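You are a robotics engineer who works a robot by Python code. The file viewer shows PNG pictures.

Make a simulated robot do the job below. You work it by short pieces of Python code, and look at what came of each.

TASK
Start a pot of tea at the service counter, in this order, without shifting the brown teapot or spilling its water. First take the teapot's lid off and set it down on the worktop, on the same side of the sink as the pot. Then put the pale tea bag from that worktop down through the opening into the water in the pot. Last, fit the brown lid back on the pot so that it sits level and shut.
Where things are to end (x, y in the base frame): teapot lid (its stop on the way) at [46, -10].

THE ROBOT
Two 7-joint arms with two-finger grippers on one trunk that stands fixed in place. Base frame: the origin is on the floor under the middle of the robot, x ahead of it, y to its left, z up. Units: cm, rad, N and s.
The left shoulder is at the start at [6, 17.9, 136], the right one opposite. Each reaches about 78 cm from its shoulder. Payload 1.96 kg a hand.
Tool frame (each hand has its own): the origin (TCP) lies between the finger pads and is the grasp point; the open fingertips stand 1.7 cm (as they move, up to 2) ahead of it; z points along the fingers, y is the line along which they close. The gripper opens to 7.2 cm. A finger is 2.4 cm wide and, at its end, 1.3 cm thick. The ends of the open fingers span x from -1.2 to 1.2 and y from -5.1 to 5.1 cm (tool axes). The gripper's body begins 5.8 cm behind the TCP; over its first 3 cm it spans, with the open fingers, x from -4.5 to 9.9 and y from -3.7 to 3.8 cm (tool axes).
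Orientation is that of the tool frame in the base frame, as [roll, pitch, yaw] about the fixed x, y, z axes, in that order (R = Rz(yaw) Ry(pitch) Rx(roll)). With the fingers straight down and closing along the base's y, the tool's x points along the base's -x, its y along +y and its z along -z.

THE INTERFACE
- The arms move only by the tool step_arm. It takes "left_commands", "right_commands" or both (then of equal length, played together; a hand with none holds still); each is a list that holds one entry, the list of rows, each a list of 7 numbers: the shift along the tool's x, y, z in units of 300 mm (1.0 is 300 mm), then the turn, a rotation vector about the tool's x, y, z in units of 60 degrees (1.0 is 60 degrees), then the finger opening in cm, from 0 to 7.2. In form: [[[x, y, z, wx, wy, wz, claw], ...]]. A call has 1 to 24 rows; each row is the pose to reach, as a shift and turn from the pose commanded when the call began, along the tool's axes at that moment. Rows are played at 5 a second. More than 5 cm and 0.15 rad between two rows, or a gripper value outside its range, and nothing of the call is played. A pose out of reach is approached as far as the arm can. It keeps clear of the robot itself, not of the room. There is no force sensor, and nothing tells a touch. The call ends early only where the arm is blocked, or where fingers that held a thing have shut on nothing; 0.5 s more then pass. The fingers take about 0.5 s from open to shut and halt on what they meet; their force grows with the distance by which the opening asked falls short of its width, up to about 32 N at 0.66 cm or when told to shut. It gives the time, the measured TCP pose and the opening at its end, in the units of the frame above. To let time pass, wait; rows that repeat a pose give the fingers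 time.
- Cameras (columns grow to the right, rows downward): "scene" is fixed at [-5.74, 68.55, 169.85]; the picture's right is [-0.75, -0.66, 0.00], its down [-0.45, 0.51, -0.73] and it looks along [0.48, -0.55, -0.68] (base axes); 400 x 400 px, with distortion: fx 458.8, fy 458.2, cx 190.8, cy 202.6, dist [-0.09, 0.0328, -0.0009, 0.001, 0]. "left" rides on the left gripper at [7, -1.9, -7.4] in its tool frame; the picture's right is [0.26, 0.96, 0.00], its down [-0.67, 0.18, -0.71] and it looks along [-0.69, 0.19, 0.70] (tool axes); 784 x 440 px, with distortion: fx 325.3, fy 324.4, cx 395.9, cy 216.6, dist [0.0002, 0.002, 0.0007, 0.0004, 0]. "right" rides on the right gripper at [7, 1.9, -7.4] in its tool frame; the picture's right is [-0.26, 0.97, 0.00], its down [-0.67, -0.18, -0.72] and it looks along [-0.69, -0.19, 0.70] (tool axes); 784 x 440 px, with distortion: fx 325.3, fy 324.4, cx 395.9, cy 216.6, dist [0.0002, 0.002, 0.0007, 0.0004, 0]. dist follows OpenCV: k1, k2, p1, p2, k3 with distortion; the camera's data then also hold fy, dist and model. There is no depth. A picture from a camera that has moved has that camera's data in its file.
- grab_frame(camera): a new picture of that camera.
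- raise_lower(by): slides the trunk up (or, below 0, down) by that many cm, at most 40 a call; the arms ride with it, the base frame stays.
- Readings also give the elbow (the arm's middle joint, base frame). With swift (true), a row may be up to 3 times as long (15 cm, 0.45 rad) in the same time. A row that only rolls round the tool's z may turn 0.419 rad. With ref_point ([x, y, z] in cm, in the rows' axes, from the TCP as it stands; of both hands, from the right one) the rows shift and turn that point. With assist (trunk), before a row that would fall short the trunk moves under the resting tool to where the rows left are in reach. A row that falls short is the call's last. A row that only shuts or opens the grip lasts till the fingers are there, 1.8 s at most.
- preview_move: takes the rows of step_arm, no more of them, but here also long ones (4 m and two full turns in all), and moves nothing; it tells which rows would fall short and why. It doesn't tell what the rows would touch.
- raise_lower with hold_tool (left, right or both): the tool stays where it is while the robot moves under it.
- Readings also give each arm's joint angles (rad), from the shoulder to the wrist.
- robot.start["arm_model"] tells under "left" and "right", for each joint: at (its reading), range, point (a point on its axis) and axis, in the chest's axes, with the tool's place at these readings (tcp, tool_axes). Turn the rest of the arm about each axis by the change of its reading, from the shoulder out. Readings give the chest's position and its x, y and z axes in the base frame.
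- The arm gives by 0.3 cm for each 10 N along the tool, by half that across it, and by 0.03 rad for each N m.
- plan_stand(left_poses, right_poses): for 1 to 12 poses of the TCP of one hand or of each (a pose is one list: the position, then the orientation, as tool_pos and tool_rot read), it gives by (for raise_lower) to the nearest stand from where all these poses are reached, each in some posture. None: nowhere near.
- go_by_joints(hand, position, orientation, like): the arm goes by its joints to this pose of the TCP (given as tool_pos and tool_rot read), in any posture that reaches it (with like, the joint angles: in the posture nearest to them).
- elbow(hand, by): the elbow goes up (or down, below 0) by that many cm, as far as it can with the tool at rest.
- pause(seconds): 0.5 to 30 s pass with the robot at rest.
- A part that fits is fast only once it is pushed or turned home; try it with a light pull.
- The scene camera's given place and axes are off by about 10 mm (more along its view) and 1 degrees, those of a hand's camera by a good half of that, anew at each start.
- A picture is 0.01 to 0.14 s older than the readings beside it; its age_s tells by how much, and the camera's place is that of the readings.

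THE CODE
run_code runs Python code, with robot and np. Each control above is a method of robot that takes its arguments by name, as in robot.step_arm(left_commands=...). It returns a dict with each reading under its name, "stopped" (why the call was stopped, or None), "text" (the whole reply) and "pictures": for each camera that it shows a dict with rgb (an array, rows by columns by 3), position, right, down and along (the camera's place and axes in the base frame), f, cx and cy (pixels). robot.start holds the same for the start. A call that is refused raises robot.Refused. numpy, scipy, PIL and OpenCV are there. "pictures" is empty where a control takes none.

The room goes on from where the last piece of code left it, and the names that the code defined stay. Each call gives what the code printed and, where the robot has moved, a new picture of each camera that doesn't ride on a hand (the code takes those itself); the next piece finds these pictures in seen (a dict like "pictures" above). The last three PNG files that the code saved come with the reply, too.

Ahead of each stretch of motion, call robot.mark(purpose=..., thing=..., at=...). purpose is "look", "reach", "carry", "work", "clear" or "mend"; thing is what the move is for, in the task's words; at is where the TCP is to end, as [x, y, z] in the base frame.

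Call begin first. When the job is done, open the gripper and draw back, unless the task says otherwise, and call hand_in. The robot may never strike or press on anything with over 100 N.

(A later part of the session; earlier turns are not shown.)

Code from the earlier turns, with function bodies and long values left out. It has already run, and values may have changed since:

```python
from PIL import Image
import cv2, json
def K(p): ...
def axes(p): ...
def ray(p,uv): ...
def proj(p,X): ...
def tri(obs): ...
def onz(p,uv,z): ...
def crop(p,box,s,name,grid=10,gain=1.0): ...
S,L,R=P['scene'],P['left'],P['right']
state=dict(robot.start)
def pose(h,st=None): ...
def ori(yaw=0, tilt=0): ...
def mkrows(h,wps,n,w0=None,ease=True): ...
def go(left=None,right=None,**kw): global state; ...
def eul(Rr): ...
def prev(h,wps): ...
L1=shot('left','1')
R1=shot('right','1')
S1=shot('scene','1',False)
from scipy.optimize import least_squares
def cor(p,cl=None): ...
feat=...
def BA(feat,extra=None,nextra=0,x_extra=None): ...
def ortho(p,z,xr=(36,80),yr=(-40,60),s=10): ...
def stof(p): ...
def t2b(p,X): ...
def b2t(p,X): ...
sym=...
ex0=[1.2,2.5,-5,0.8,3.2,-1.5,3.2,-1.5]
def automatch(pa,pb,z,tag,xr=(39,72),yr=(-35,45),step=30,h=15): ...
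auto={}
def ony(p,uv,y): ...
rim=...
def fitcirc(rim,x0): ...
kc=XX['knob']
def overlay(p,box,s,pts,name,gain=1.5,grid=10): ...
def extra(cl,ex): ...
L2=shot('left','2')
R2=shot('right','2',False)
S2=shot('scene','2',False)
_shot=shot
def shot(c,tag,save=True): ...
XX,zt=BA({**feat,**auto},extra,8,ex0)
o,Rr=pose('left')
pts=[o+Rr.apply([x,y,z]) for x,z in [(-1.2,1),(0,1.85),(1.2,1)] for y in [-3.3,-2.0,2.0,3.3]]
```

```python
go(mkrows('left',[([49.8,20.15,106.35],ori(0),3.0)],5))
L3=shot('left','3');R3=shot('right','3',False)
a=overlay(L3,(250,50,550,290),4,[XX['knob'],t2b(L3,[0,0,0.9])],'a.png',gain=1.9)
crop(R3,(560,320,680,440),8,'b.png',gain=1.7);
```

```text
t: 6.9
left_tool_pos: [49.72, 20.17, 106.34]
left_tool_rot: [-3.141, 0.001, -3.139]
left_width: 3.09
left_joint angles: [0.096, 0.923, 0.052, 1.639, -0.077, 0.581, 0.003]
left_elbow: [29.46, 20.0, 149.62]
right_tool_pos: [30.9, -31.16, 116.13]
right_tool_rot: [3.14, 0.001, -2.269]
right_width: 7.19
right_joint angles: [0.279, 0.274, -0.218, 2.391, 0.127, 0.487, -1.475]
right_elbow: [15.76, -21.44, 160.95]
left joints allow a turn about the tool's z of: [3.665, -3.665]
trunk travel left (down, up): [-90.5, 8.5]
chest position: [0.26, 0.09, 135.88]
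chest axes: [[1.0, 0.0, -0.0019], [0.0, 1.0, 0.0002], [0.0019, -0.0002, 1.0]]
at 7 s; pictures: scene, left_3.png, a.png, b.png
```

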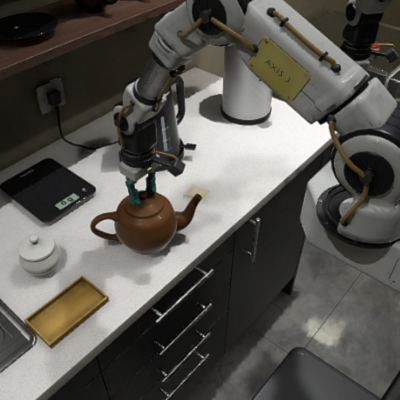

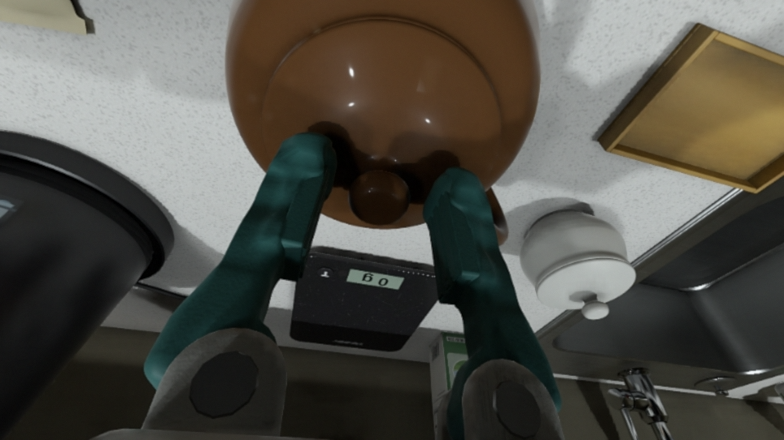

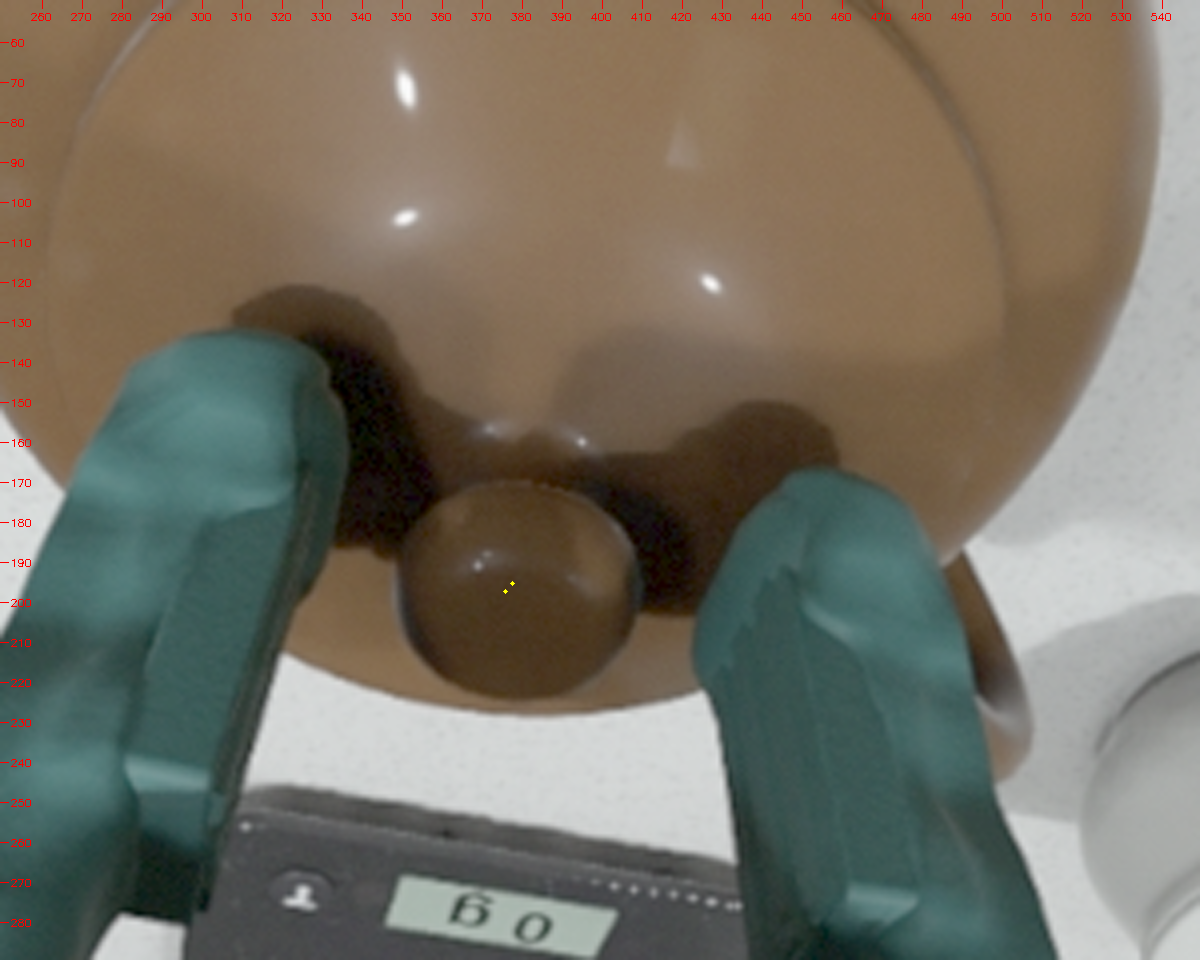

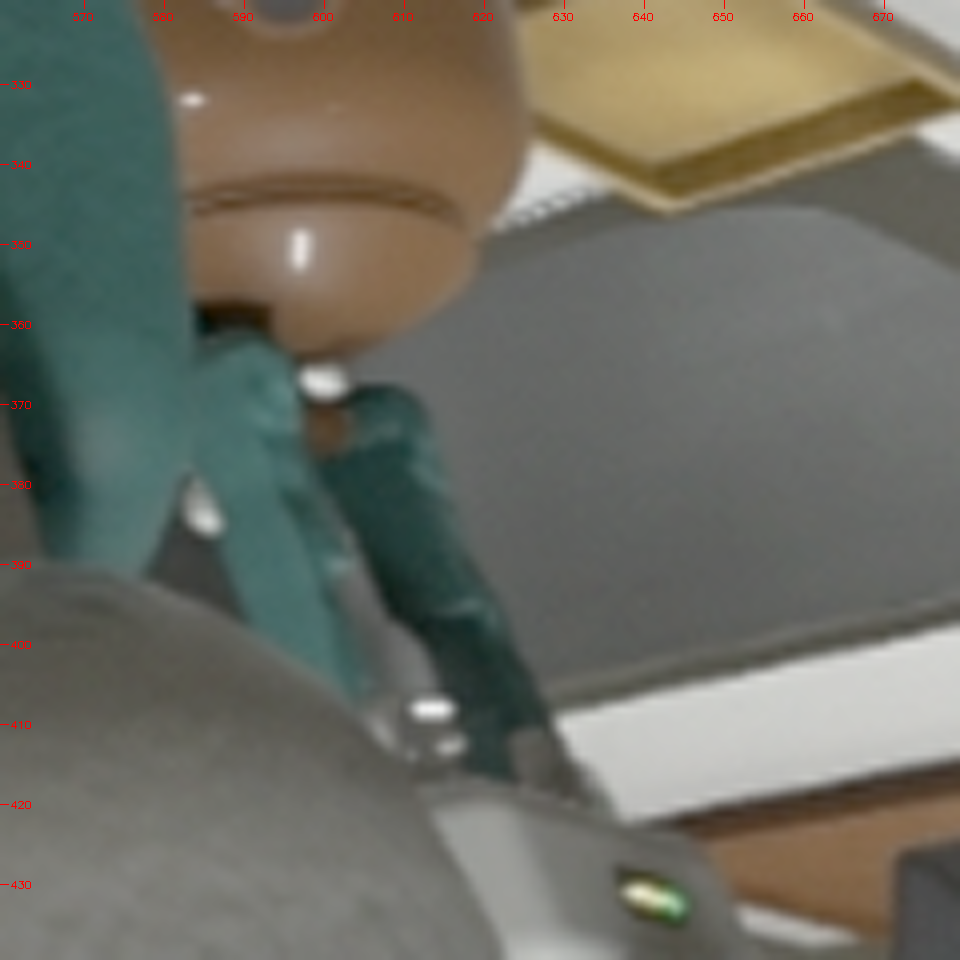

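```python
rows=mkrows('left',[([49.82,20.22,106.25],ori(0),1.3)],3)
rows[0][0][6]=2.5; rows[0][1][6]=2.0
rows[0].append(list(rows[0][-1]))
go(rows)
L4=shot('left','4');R4=shot('right','4',False);S4=shot('scene','4',False)
gp,gR=pose('left')
```

```text
t: 8.5
left_tool_pos: [49.88, 20.31, 106.04]
left_tool_rot: [-3.141, 0.004, 3.137]
left_width: 1.59
left_joint angles: [0.099, 0.927, 0.054, 1.639, -0.08, 0.572, -0.003]
left_elbow: [29.9, 20.12, 149.57]
right_tool_pos: [30.89, -31.16, 116.13]
right_tool_rot: [3.14, 0.001, -2.269]
right_width: 7.19
right_joint angles: [0.279, 0.274, -0.218, 2.391, 0.127, 0.487, -1.475]
right_elbow: [15.76, -21.44, 160.95]
left joints allow a turn about the tool's z of: [3.665, -3.665]
trunk travel left (down, up): [-90.5, 8.5]
chest position: [0.26, 0.09, 135.88]
chest axes: [[1.0, 0.0, -0.0019], [0.0, 1.0, 0.0002], [0.0019, -0.0002, 1.0]]
at 9 s; pictures: scene, left_4.png
```

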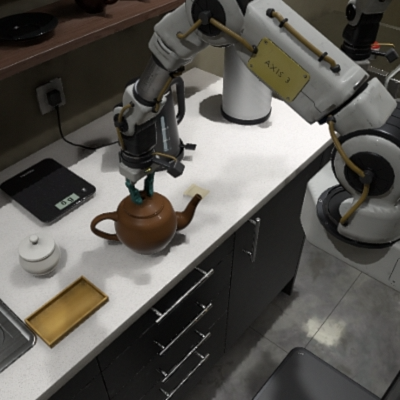

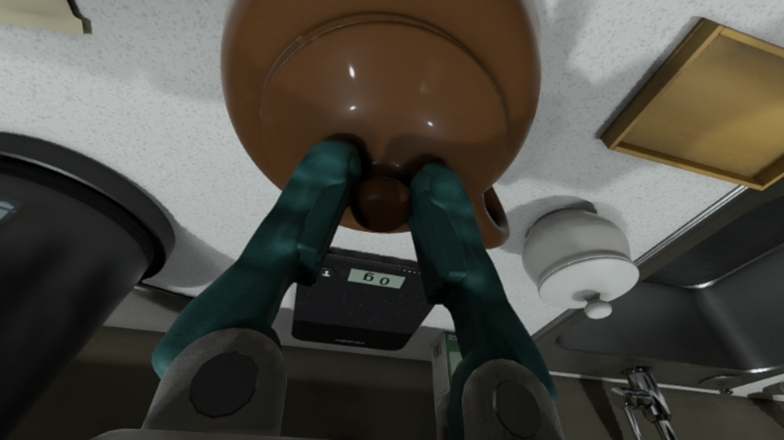

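```python
robot.mark(purpose='carry',thing='teapot lid',at=[46,-10,95.8])
go(mkrows('left',[([49.82,20.2,110.3],ori(0),1.3)],7))
L5=shot('left','5');R5=shot('right','5',False);S5=shot('scene','5',False)
crop(R5,(560,300,680,420),8,'b.png',gain=1.7);crop(S5,(100,160,210,260),9,'c.png',gain=1.7);
```

```text
t: 10.3
left_tool_pos: [49.77, 20.26, 110.58]
left_tool_rot: [3.14, 0.002, -3.136]
left_width: 1.59
left_joint angles: [0.103, 0.806, 0.058, 1.684, -0.07, 0.648, 0.0]
left_elbow: [27.77, 19.96, 152.01]
right_tool_pos: [30.9, -31.16, 116.12]
right_tool_rot: [3.14, 0.001, -2.269]
right_width: 7.19
right_joint angles: [0.279, 0.274, -0.218, 2.391, 0.127, 0.487, -1.475]
right_elbow: [15.76, -21.44, 160.95]
left joints allow a turn about the tool's z of: [3.491, -3.665]
trunk travel left (down, up): [-90.5, 8.5]
chest position: [0.26, 0.09, 135.88]
chest axes: [[1.0, 0.0, -0.0019], [0.0, 1.0, 0.0002], [0.0019, -0.0002, 1.0]]
at 10 s; pictures: scene, left_5.png, b.png, c.png
```

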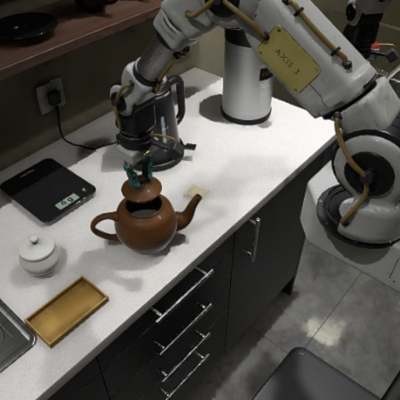

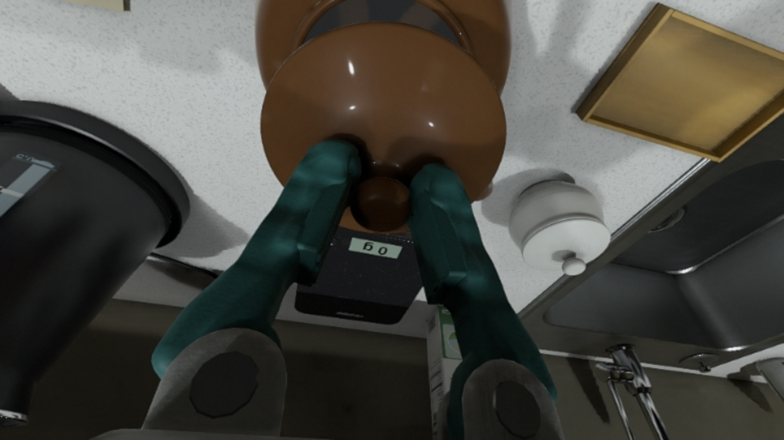

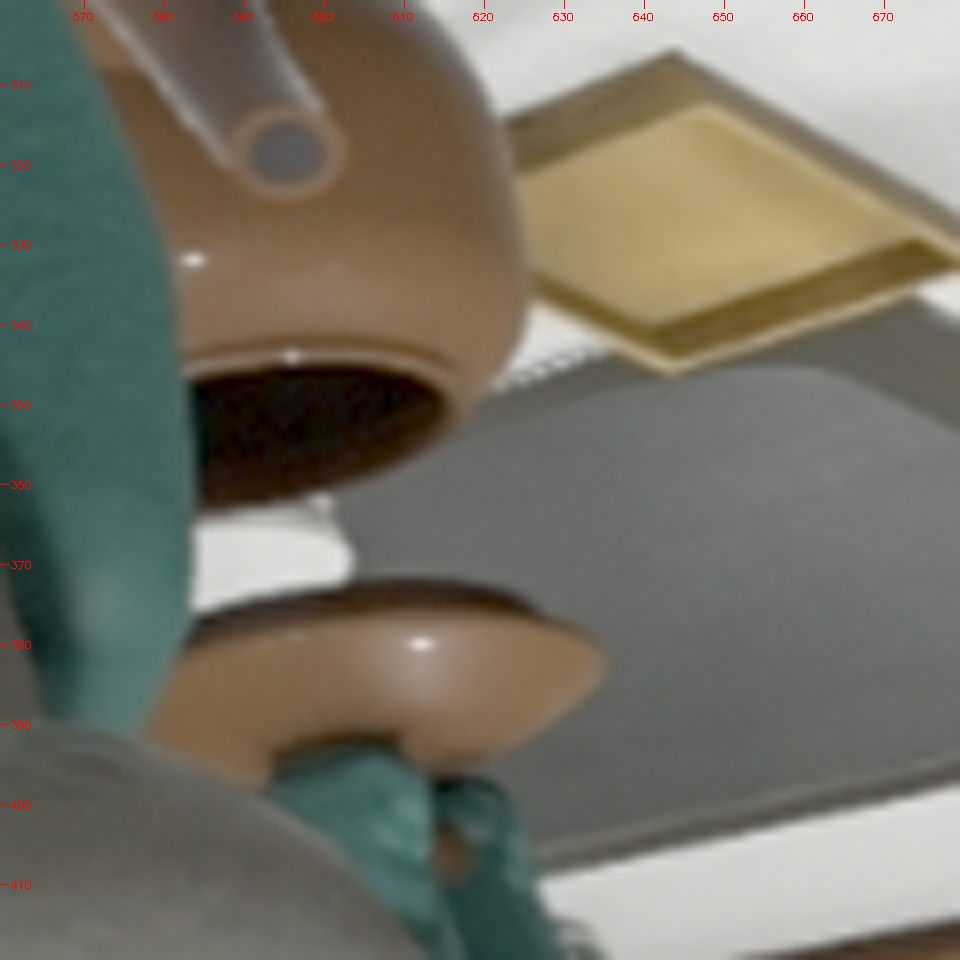

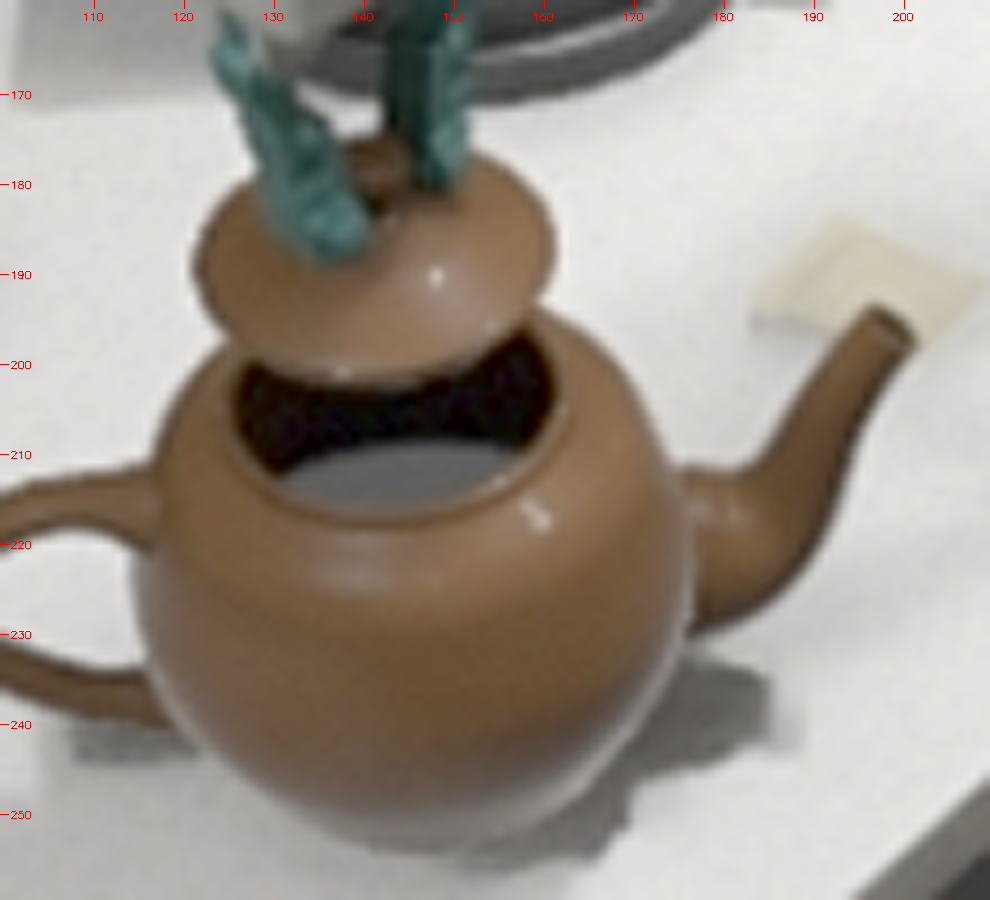

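```python
def oncyl(p,uv,c,r):
    o,d=ray(cor(p),uv); e=o[:2]-np.array(c[:2]); a=d[:2]@d[:2]; b=e@d[:2]; cc=e@e-r*r
    t=(-b-np.sqrt(max(b*b-a*cc,0)))/a; return o+t*d
o,_=pose('left')
print('skirt',oncyl(R5,(609,371.6),o,3.5)-o,'rim',oncyl(R5,(611,375.5),o,4.3)-o,'pot rim',oncyl(R5,(598,344.3),o,4.1))
rows=mkrows('left',[([49.0,11,110.6],ori(0),1.3),([47.6,1,108.8],ori(0),1.3),([46.2,-8.3,102],ori(0),1.3),([46,-10,96.6],ori(0),1.3)],17)
pv=robot.preview_move(left_commands=rows)['text'];print(pv)
if 'every row' in pv:
    go(rows)
    L6=shot('left','6');R6=shot('right','6',False);S6=shot('scene','6',False)
    crop(R6,(400,160,540,300),7,'b.png',gain=1.5);crop(S6,(100,140,280,260),7,'c.png',gain=1.7);
```

```text
skirt [-2.72024354 -2.20233401 -4.19378595] rim [-3.08860032 -2.99174665 -3.40327879] pot rim [ 46.68714502  17.5570377  102.61953107]
every row is in reach
t: 14.2
left_tool_pos: [45.93, -10.15, 96.41]
left_tool_rot: [-3.138, -0.005, 3.14]
left_width: 1.59
left_joint angles: [-0.586, 1.358, 0.035, 1.145, -0.051, 0.641, 0.632]
left_elbow: [28.84, 3.05, 138.38]
right_tool_pos: [30.98, -31.19, 115.96]
right_tool_rot: [3.14, 0.003, -2.269]
right_width: 7.19
right_joint angles: [0.278, 0.272, -0.218, 2.391, 0.127, 0.485, -1.473]
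right_elbow: [15.76, -21.44, 160.95]
left joints allow a turn about the tool's z of: [4.014, -2.793]
trunk travel left (down, up): [-90.5, 8.5]
chest position: [0.29, -0.14, 135.89]
chest axes: [[1.0, 0.0, -0.0019], [0.0, 1.0, 0.0012], [0.0019, -0.0012, 1.0]]
at 14 s; pictures: scene, left_6.png, b.png, c.png
```

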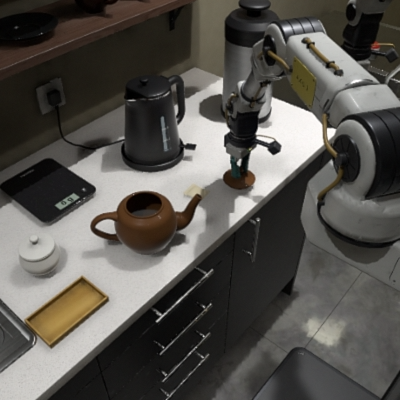

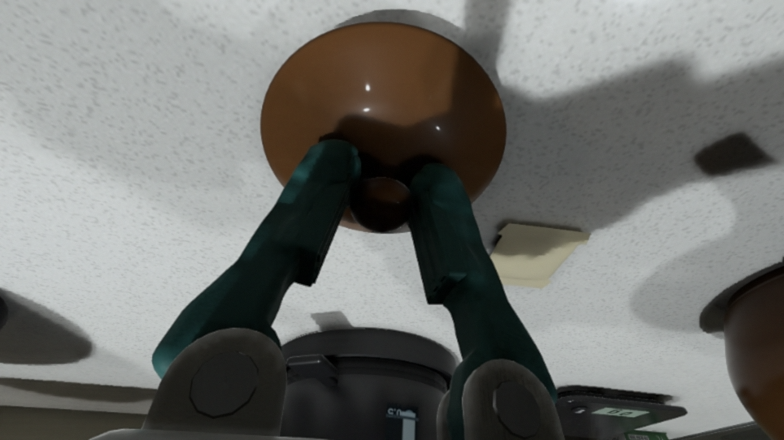

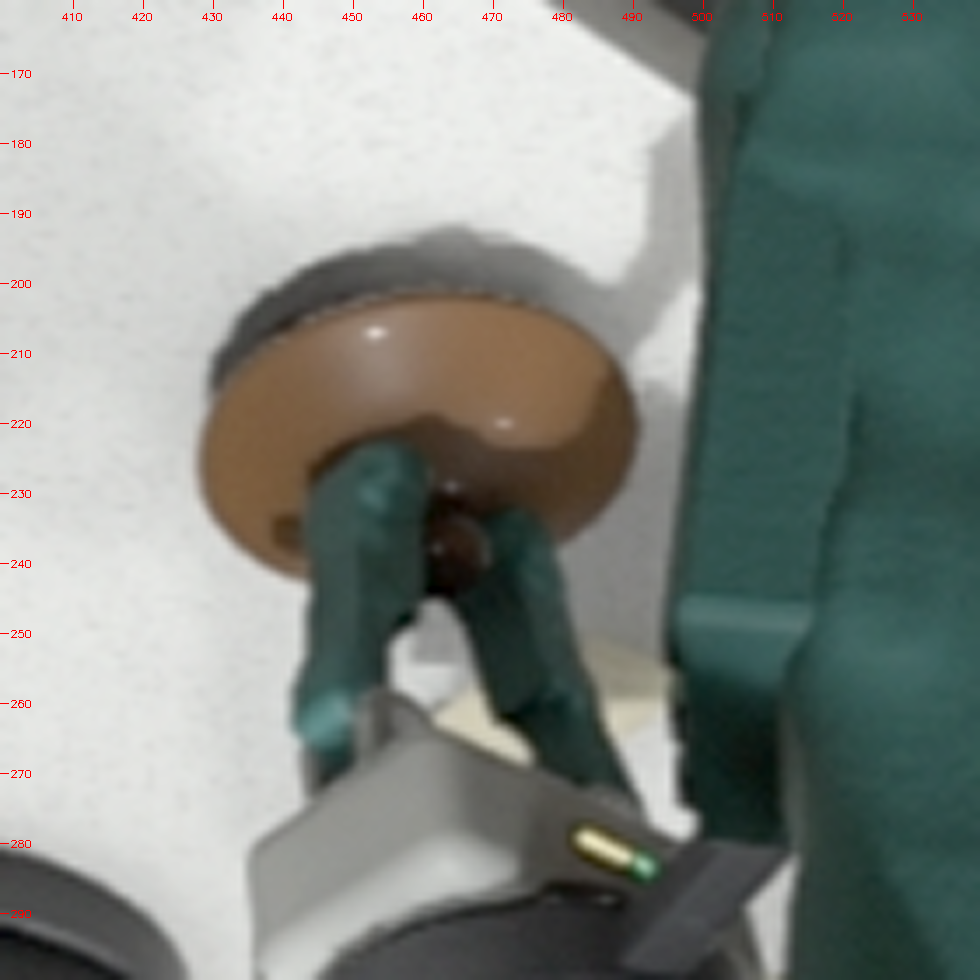

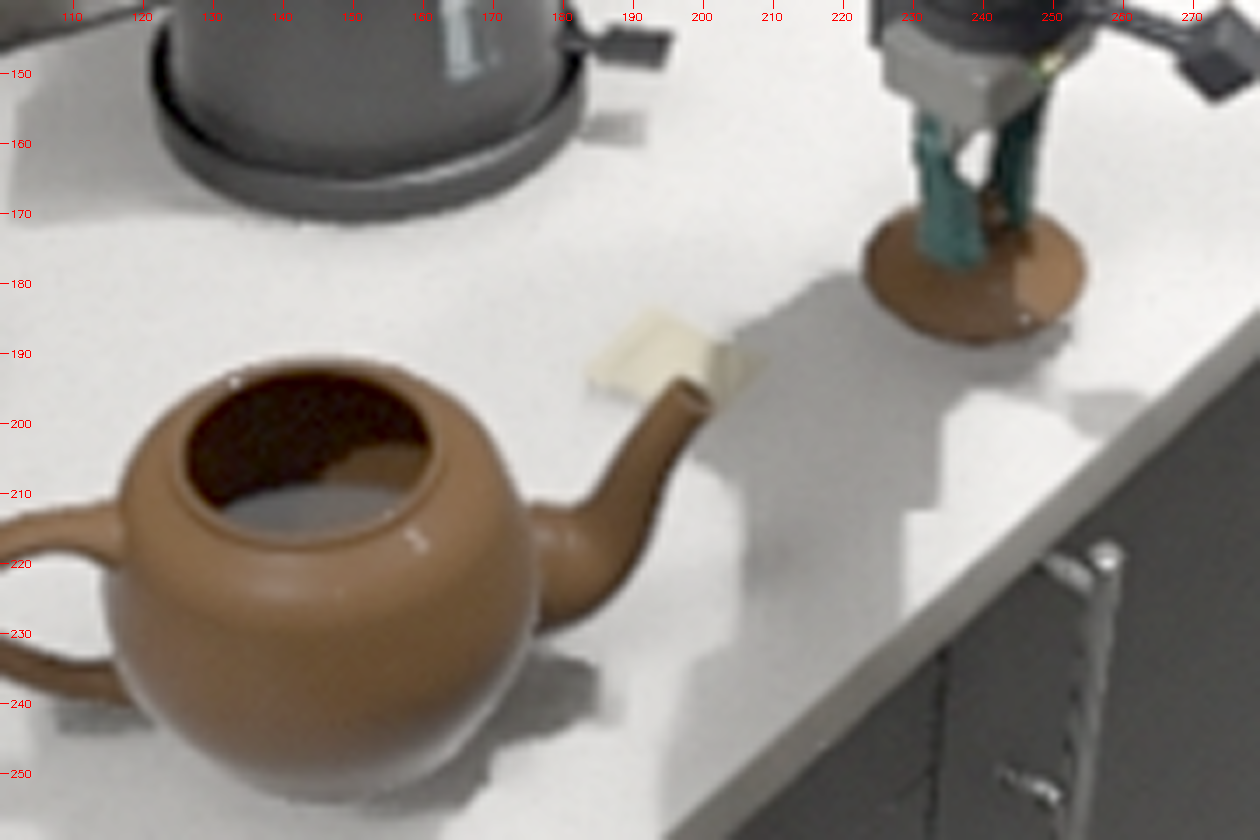

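```python
m=automatch(R,L6,zt,'r06',xr=(39,62),yr=(-35,12),step=15)
print('table z',np.round([tri([(cor(p),uv) for p,uv in o])[0][2] for o in m.values()],2))
m2=automatch(R1,L6,zt,'r16',xr=(39,62),yr=(-35,12),step=15)
print('table z',np.round([tri([(cor(p),uv) for p,uv in o])[0][2] for o in m2.values()],2))
op=np.array([onz(cor(S6),uv,102.6) for uv in [(126,206),(130,198),(145,192.2),(157,196),(161.3,203),(157,212),(143,216.3),(131,213)]])
s=least_squares(lambda x:np.linalg.norm(op[:,:2]-x[:2],axis=1)-x[2],[50,20,4]);print('opening',s.x,s.fun)
for z in [95,96,97,98]: print(z,np.linalg.norm(onz(cor(S6),(146,208.3),z)[:2]-s.x[:2]))
def lid_edge(p,vmax=190):
    a=p['rgb'].astype(float); m=((a[...,0]-a[...,2])/(a.sum(2)+10)>0.15).astype(np.uint8)
    n,lab=cv2.connectedComponents(m); m=(lab==lab[60,390]).astype(np.uint8)
    c=max(cv2.findContours(m,cv2.RETR_EXTERNAL,cv2.CHAIN_APPROX_NONE)[0],key=len)[:,0]
    return c[(c[:,1]<125)|((c[:,1]<175)&((c[:,0]<278)|(c[:,0]>485)))][::6].astype(float)
def lidfit(p,rad=4.3):
    E=lid_edge(p); rs=[ray(cor(p),tuple(uv)) for uv in E]
    def f(x):
        n=np.array([x[3],x[4],1.]);return [np.linalg.norm(o+d*((x[:3]-o)@n)/(d@n)-x[:3])-rad for o,d in rs]
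    o,_=pose('left',stof(p)); s=least_squares(f,np.r_[o-[0,0,3.3],0,0]); return s.x,s.x[:3]-o,np.std(s.fun)
print(lidfit(L6)); print(lidfit(L6,4.25))
crop(L6,(475,205,605,300),9,'a.png',gain=1.3);crop(L1,(70,0,180,70),9,'b.png',gain=1.3)
Image.fromarray(np.hstack([ortho(p,91.4,(47,57),(-5,5),40)[0] for p in [L,R,L6]])).save('c.png')
```

```text
r06 48
table z [91.12 91.15 91.19 91.19 91.23 91.25 91.16 91.28 91.15 91.04 91.34 91.09
 91.01 91.51 91.29 91.02 91.05 91.07 91.04 91.02]
r16 40
table z [91.44 91.04 90.99 91.55 90.99 91.59 91.63 90.98 90.97 90.96 90.97 90.96
 90.97 90.96 90.97 90.96 90.96 90.95 90.95 90.92]
opening [49.70414332 19.96611039  3.8043961 ] [ 0.05710947 -0.04740593  0.07274554 -0.05831752 -0.03456563  0.07790366
 -0.01691422 -0.05055538]
95 6.723204606465919
96 5.657111950817059
97 4.59190212205702
98 3.5283747822231635
(array([ 4.60644035e+01, -1.00916538e+01,  9.31094073e+01, -6.07219191e-03,
       -5.67122741e-04]), array([ 0.13440348,  0.0583462 , -3.30059271]), np.float64(0.009666751248234958))
(array([ 4.59851891e+01, -1.01077740e+01,  9.32251285e+01, -6.07219075e-03,
       -5.67123016e-04]), array([ 0.05518914,  0.04222595, -3.18487149]), np.float64(0.009554347163994885))
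at 14 s; pictures: a.png, b.png, c.png
```

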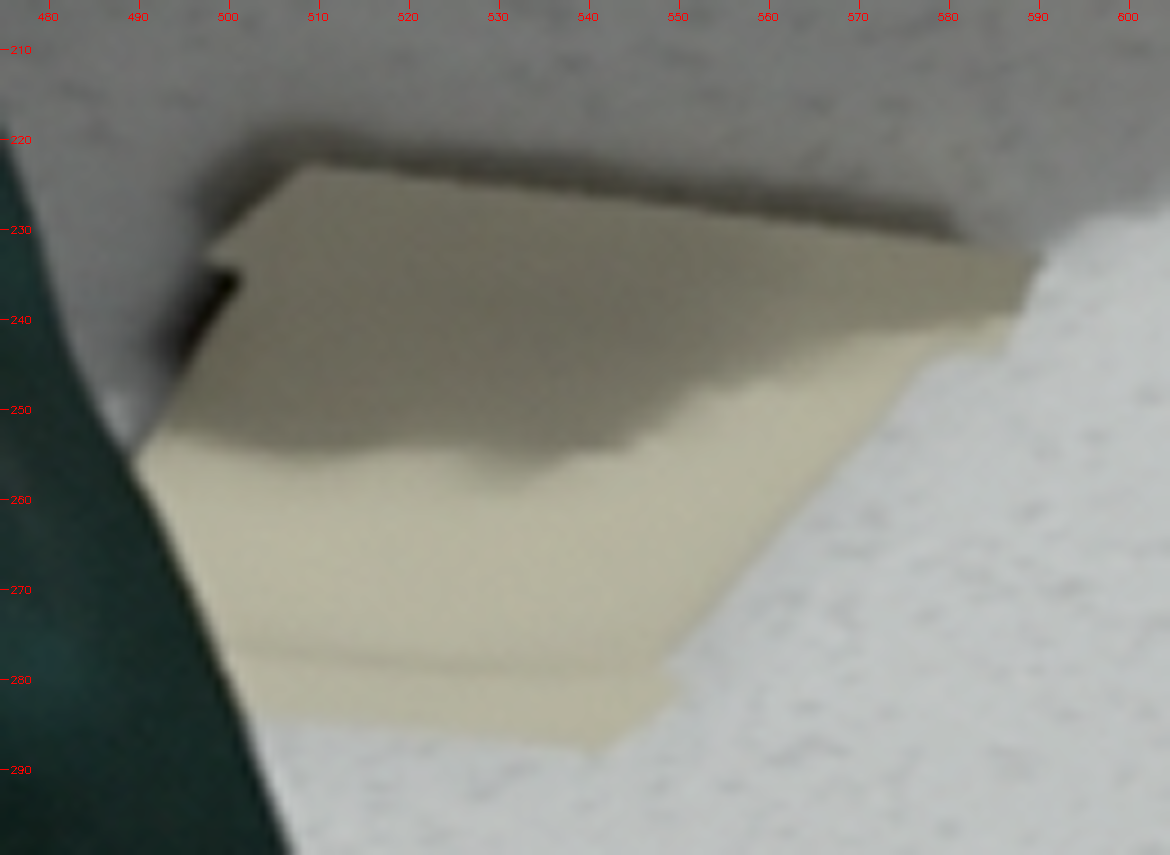

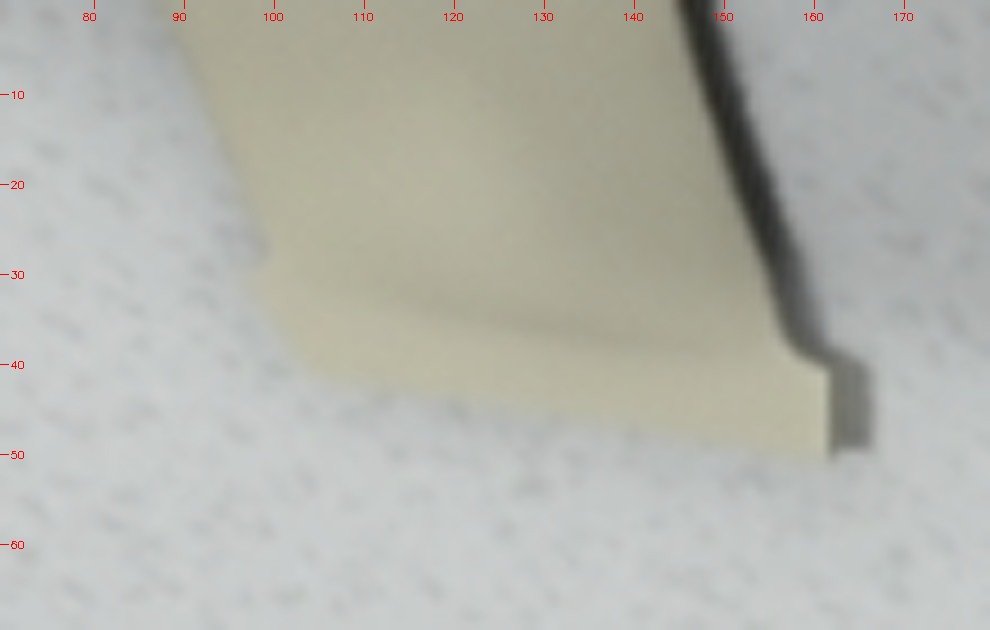

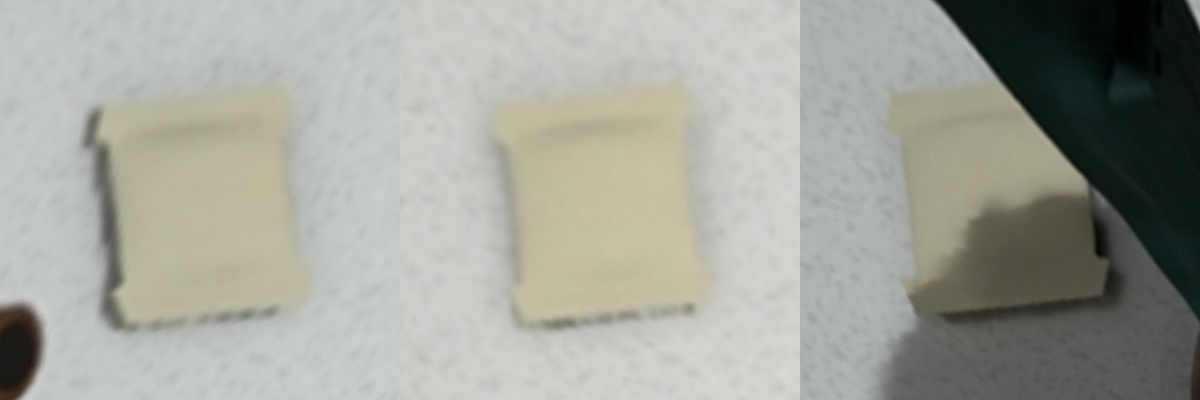

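```python
robot.mark(purpose='carry',thing='teapot lid',at=[45.95,-10.05,95.1])
go(mkrows('left',[([45.95,-10.05,95.1],ori(0),1.3)],5))
L7=shot('left','7');R7=shot('right','7',False)
print(lidfit(L7,4.27),lidfit(L6,4.27))
crop(R7,(400,160,540,300),7,'b.png',gain=1.5);
```

```text
t: 15.5
left_tool_pos: [46.15, -10.06, 95.1]
left_tool_rot: [3.136, -0.002, 3.139]
left_width: 1.59
left_joint angles: [-0.592, 1.401, 0.028, 1.1, -0.052, 0.642, 0.637]
left_elbow: [28.37, 2.69, 137.11]
right_tool_pos: [30.98, -31.19, 115.96]
right_tool_rot: [3.14, 0.001, -2.269]
right_width: 7.19
right_joint angles: [0.278, 0.272, -0.218, 2.391, 0.127, 0.487, -1.473]
right_elbow: [15.76, -21.44, 160.95]
left joints allow a turn about the tool's z of: [4.189, -2.793]
trunk travel left (down, up): [-90.5, 8.5]
chest position: [0.29, -0.13, 135.89]
chest axes: [[1.0, 0.0, -0.0019], [0.0, 1.0, 0.0012], [0.0019, -0.0012, 1.0]]
(array([ 4.62123439e+01, -1.00276784e+01,  9.19985788e+01, -5.91841411e-03,
       -1.56785622e-03]), array([ 0.06234393,  0.03232161, -3.10142116]), np.float64(0.010420905155172303)) (array([ 4.60168749e+01, -1.01013259e+01,  9.31788400e+01, -6.07218990e-03,
       -5.67121605e-04]), array([ 0.08687488,  0.04867405, -3.23115998]), np.float64(0.009599308797668571))
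at 16 s; pictures: scene, left_7.png, b.png
```

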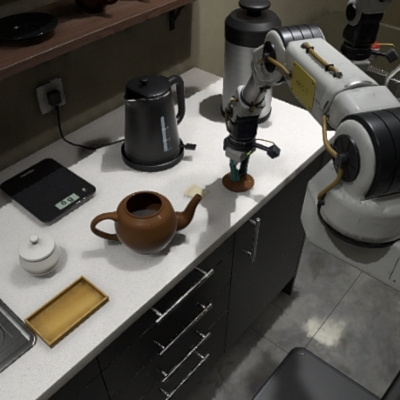

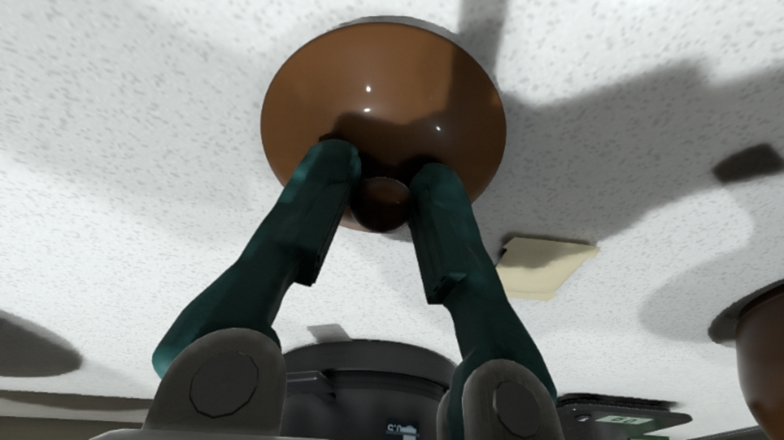

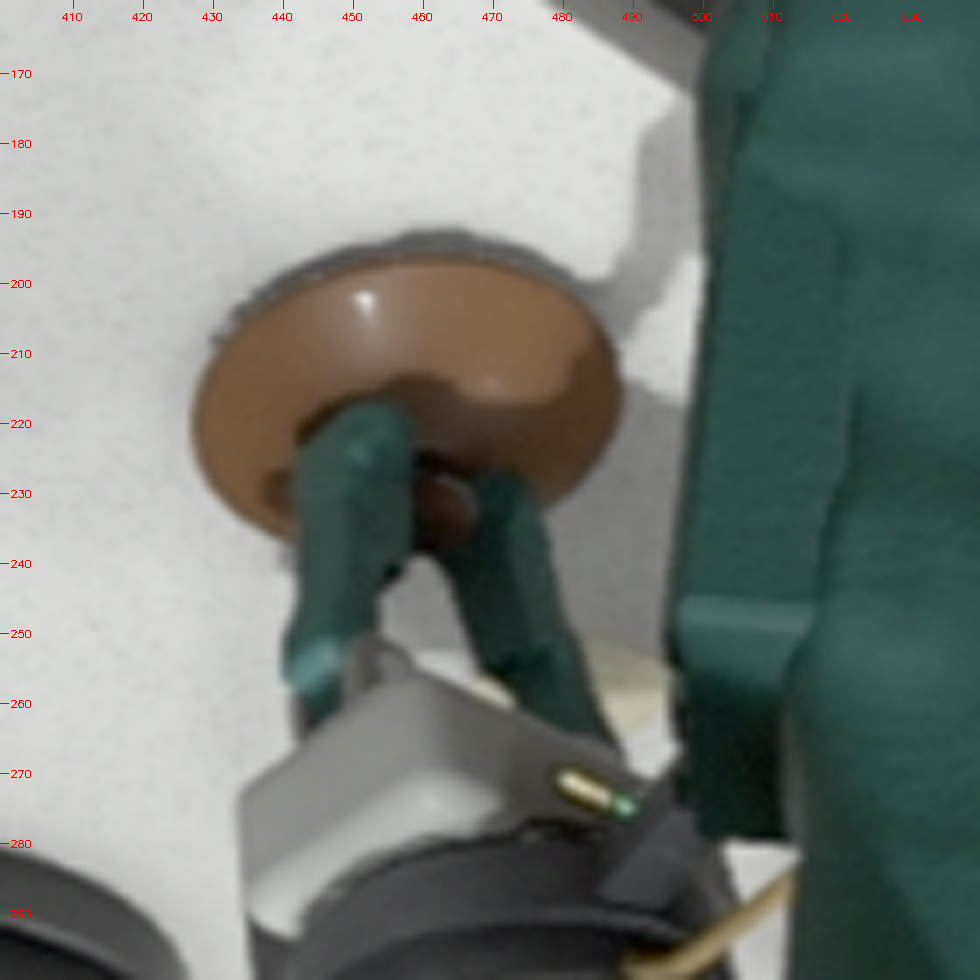

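```python
robot.mark(purpose='clear',thing='teapot lid',at=[46.15,-10.06,95.05])
go([[[0,0,0.08/30,0,0,0,2.4],[0,0,0.05/30,0,0,0,3.8]]])
L8=shot('left','8',False); print(lidfit(L8,4.27))
robot.mark(purpose='reach',thing='pale tea bag',at=[52.2,0.0,93.1])
rows=mkrows('left',[([46.3,-10,98.2],ori(0),4.6),([48.6,-6.5,99.6],ori(2),5.6),([51.4,-1.5,98.6],ori(5),6.0),([52.2,0.0,96.0],ori(5.5),6.0)],12)
pv=robot.preview_move(left_commands=rows)['text'];print(pv)
if 'every row' in pv and state['left_width']>3.2:
    go(rows)
    L9=shot('left','9');R9=shot('right','9',False);S9=shot('scene','9',False)
    crop(R9,(400,180,540,320),7,'b.png',gain=1.5)
    Image.fromarray(ortho(L9,91.4,(47,57),(-5,5),80)[0]).save('c.png')
```

```text
t: 17.1
left_tool_pos: [46.1, -10.04, 95.05]
left_tool_rot: [-3.141, 0.004, 3.138]
left_width: 3.77
left_joint angles: [-0.59, 1.398, 0.03, 1.11, -0.052, 0.628, 0.635]
left_elbow: [28.58, 2.57, 137.34]
right_tool_pos: [30.97, -31.2, 115.96]
right_tool_rot: [3.14, 0.003, -2.269]
right_width: 7.19
right_joint angles: [0.278, 0.274, -0.218, 2.391, 0.127, 0.487, -1.473]
right_elbow: [15.76, -21.44, 160.95]
left joints allow a turn about the tool's z of: [4.189, -2.793]
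trunk travel left (down, up): [-90.5, 8.5]
chest position: [0.27, -0.14, 135.89]
chest axes: [[1.0, 0.0, -0.0018], [0.0, 1.0, 0.0013], [0.0018, -0.0013, 1.0]]
(array([ 4.60369355e+01, -1.02139711e+01,  9.17349807e+01,  2.60817940e-02,
       -1.04069225e-02]), array([-0.06306449, -0.17397111, -3.31501926]), np.float64(0.07346574222034752))
every row is in reach
t: 20.2
left_tool_pos: [52.14, -0.03, 96.01]
left_tool_rot: [3.135, -0.001, -3.043]
left_width: 5.99
left_joint angles: [-0.361, 1.391, 0.017, 1.082, -0.037, 0.67, 0.49]
left_elbow: [31.41, 8.06, 137.4]
right_tool_pos: [30.95, -31.18, 115.97]
right_tool_rot: [3.14, 0.003, -2.269]
right_width: 7.19
right_joint angles: [0.279, 0.272, -0.218, 2.391, 0.127, 0.485, -1.475]
right_elbow: [15.76, -21.44, 160.95]
left joints allow a turn about the tool's z of: [4.014, -2.967]
trunk travel left (down, up): [-90.5, 8.5]
chest position: [0.28, -0.09, 135.89]
chest axes: [[1.0, 0.0, -0.0019], [0.0, 1.0, 0.0009], [0.0019, -0.0009, 1.0]]
at 20 s; pictures: scene, left_9.png, b.png, c.png
```

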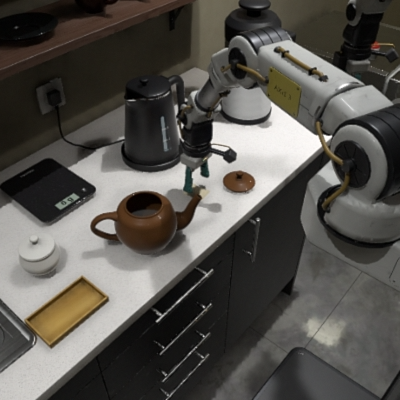

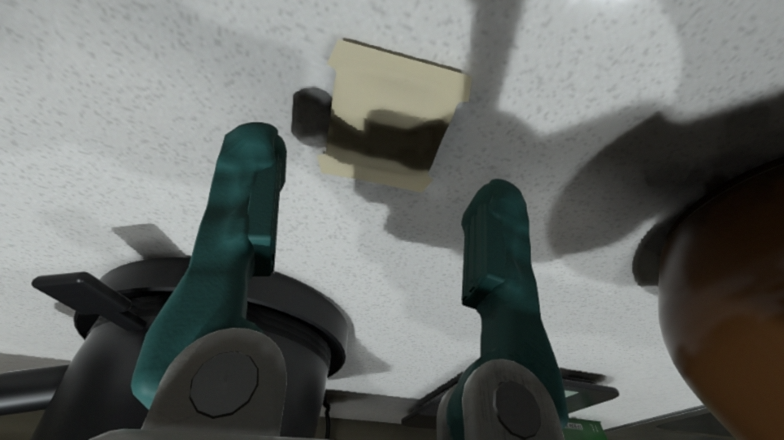

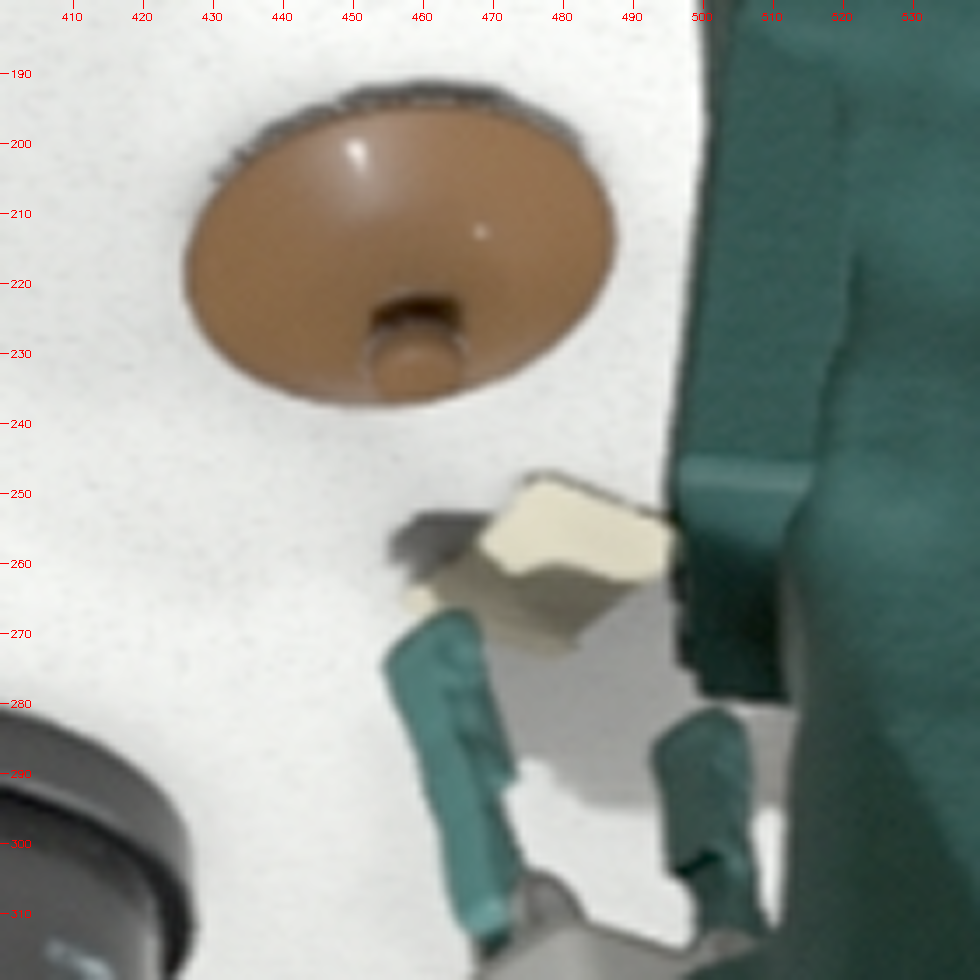

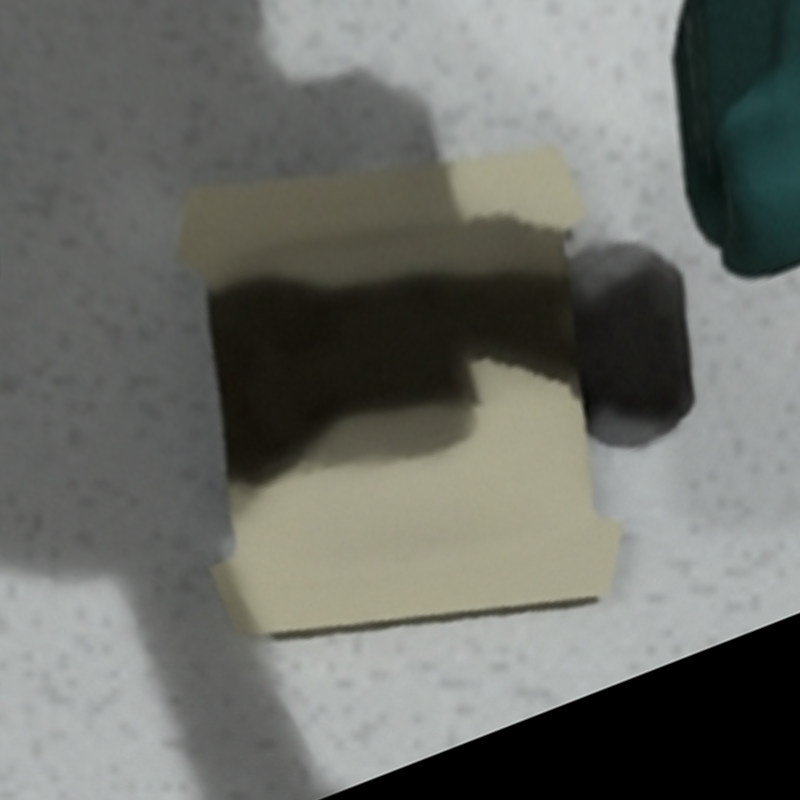

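```python
rows=mkrows('left',[([52.35,0.02,93.15],ori(5.9),5.6)],6)
go(rows)
L10=shot('left','10');R10=shot('right','10',False)
crop(R10,(420,220,520,300),9,'b.png',gain=1.5);
print(L10['position'])
```

```text
t: 21.7
left_tool_pos: [52.37, 0.01, 93.33]
left_tool_rot: [3.14, 0.002, -3.035]
left_width: 5.68
left_joint angles: [-0.356, 1.497, 0.019, 0.97, -0.033, 0.672, 0.49]
left_elbow: [31.39, 8.36, 134.61]
right_tool_pos: [30.97, -31.18, 115.96]
right_tool_rot: [3.14, 0.001, -2.269]
right_width: 7.19
right_joint angles: [0.279, 0.272, -0.218, 2.391, 0.127, 0.485, -1.475]
right_elbow: [15.76, -21.44, 160.95]
left joints allow a turn about the tool's z of: [3.84, -2.967]
trunk travel left (down, up): [-90.5, 8.5]
chest position: [0.3, -0.1, 135.89]
chest axes: [[1.0, 0.0, -0.002], [0.0, 1.0, 0.0009], [0.002, -0.0009, 1.0]]
[ 45.67  -2.65 100.61]
at 22 s; pictures: scene, left_10.png, b.png
```

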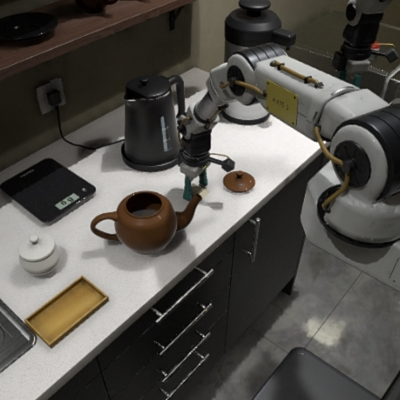

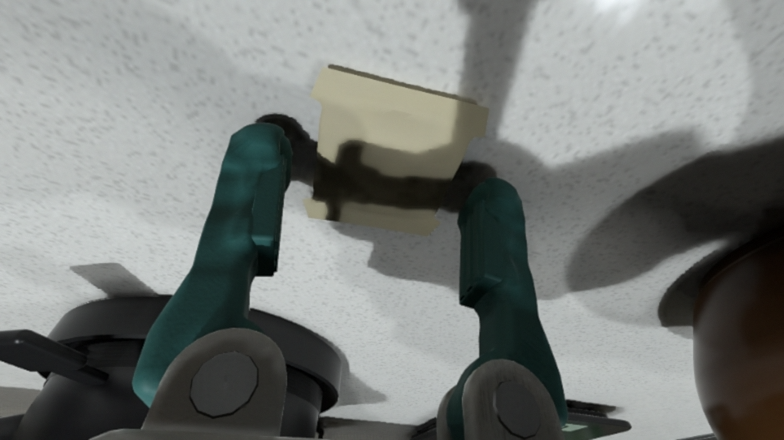

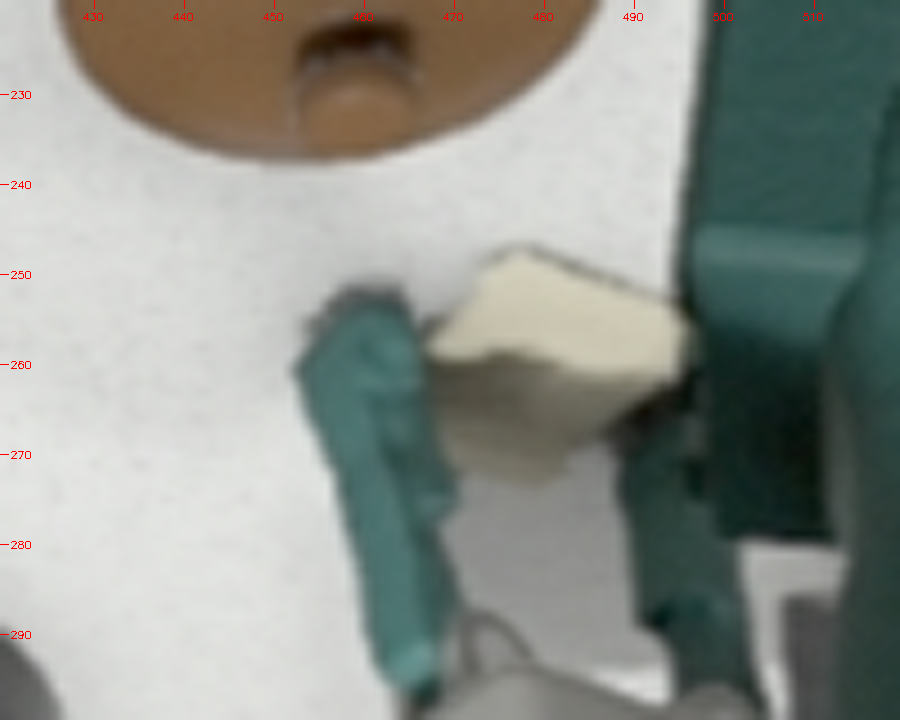

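```python
go([[[0,0,0.22/30,0,0,0,5.3],[0,0,0.3/30,0,0,0,4.9],[0,0,0.3/30,0,0,0,4.0]]])
L11=shot('left','11');R11=shot('right','11',False)
crop(R11,(420,220,520,300),9,'b.png',gain=1.5);
print(L11['position'])
```

```text
t: 22.6
left_tool_pos: [52.44, 0.1, 93.01]
left_tool_rot: [-3.14, 0.005, -3.036]
left_width: 4.05
left_joint angles: [-0.353, 1.503, 0.021, 0.972, -0.031, 0.66, 0.487]
left_elbow: [31.64, 8.2, 134.15]
right_tool_pos: [30.94, -31.18, 115.97]
right_tool_rot: [3.14, 0.003, -2.269]
right_width: 7.19
right_joint angles: [0.279, 0.274, -0.218, 2.391, 0.127, 0.485, -1.475]
right_elbow: [15.76, -21.44, 160.95]
left joints allow a turn about the tool's z of: [3.84, -2.967]
trunk travel left (down, up): [-90.5, 8.5]
chest position: [0.26, -0.09, 135.89]
chest axes: [[1.0, 0.0, -0.0017], [0.0, 1.0, 0.0009], [0.0017, -0.0009, 1.0]]
[ 45.65  -2.49 100.42]
at 23 s; pictures: scene, left_11.png, b.png
```

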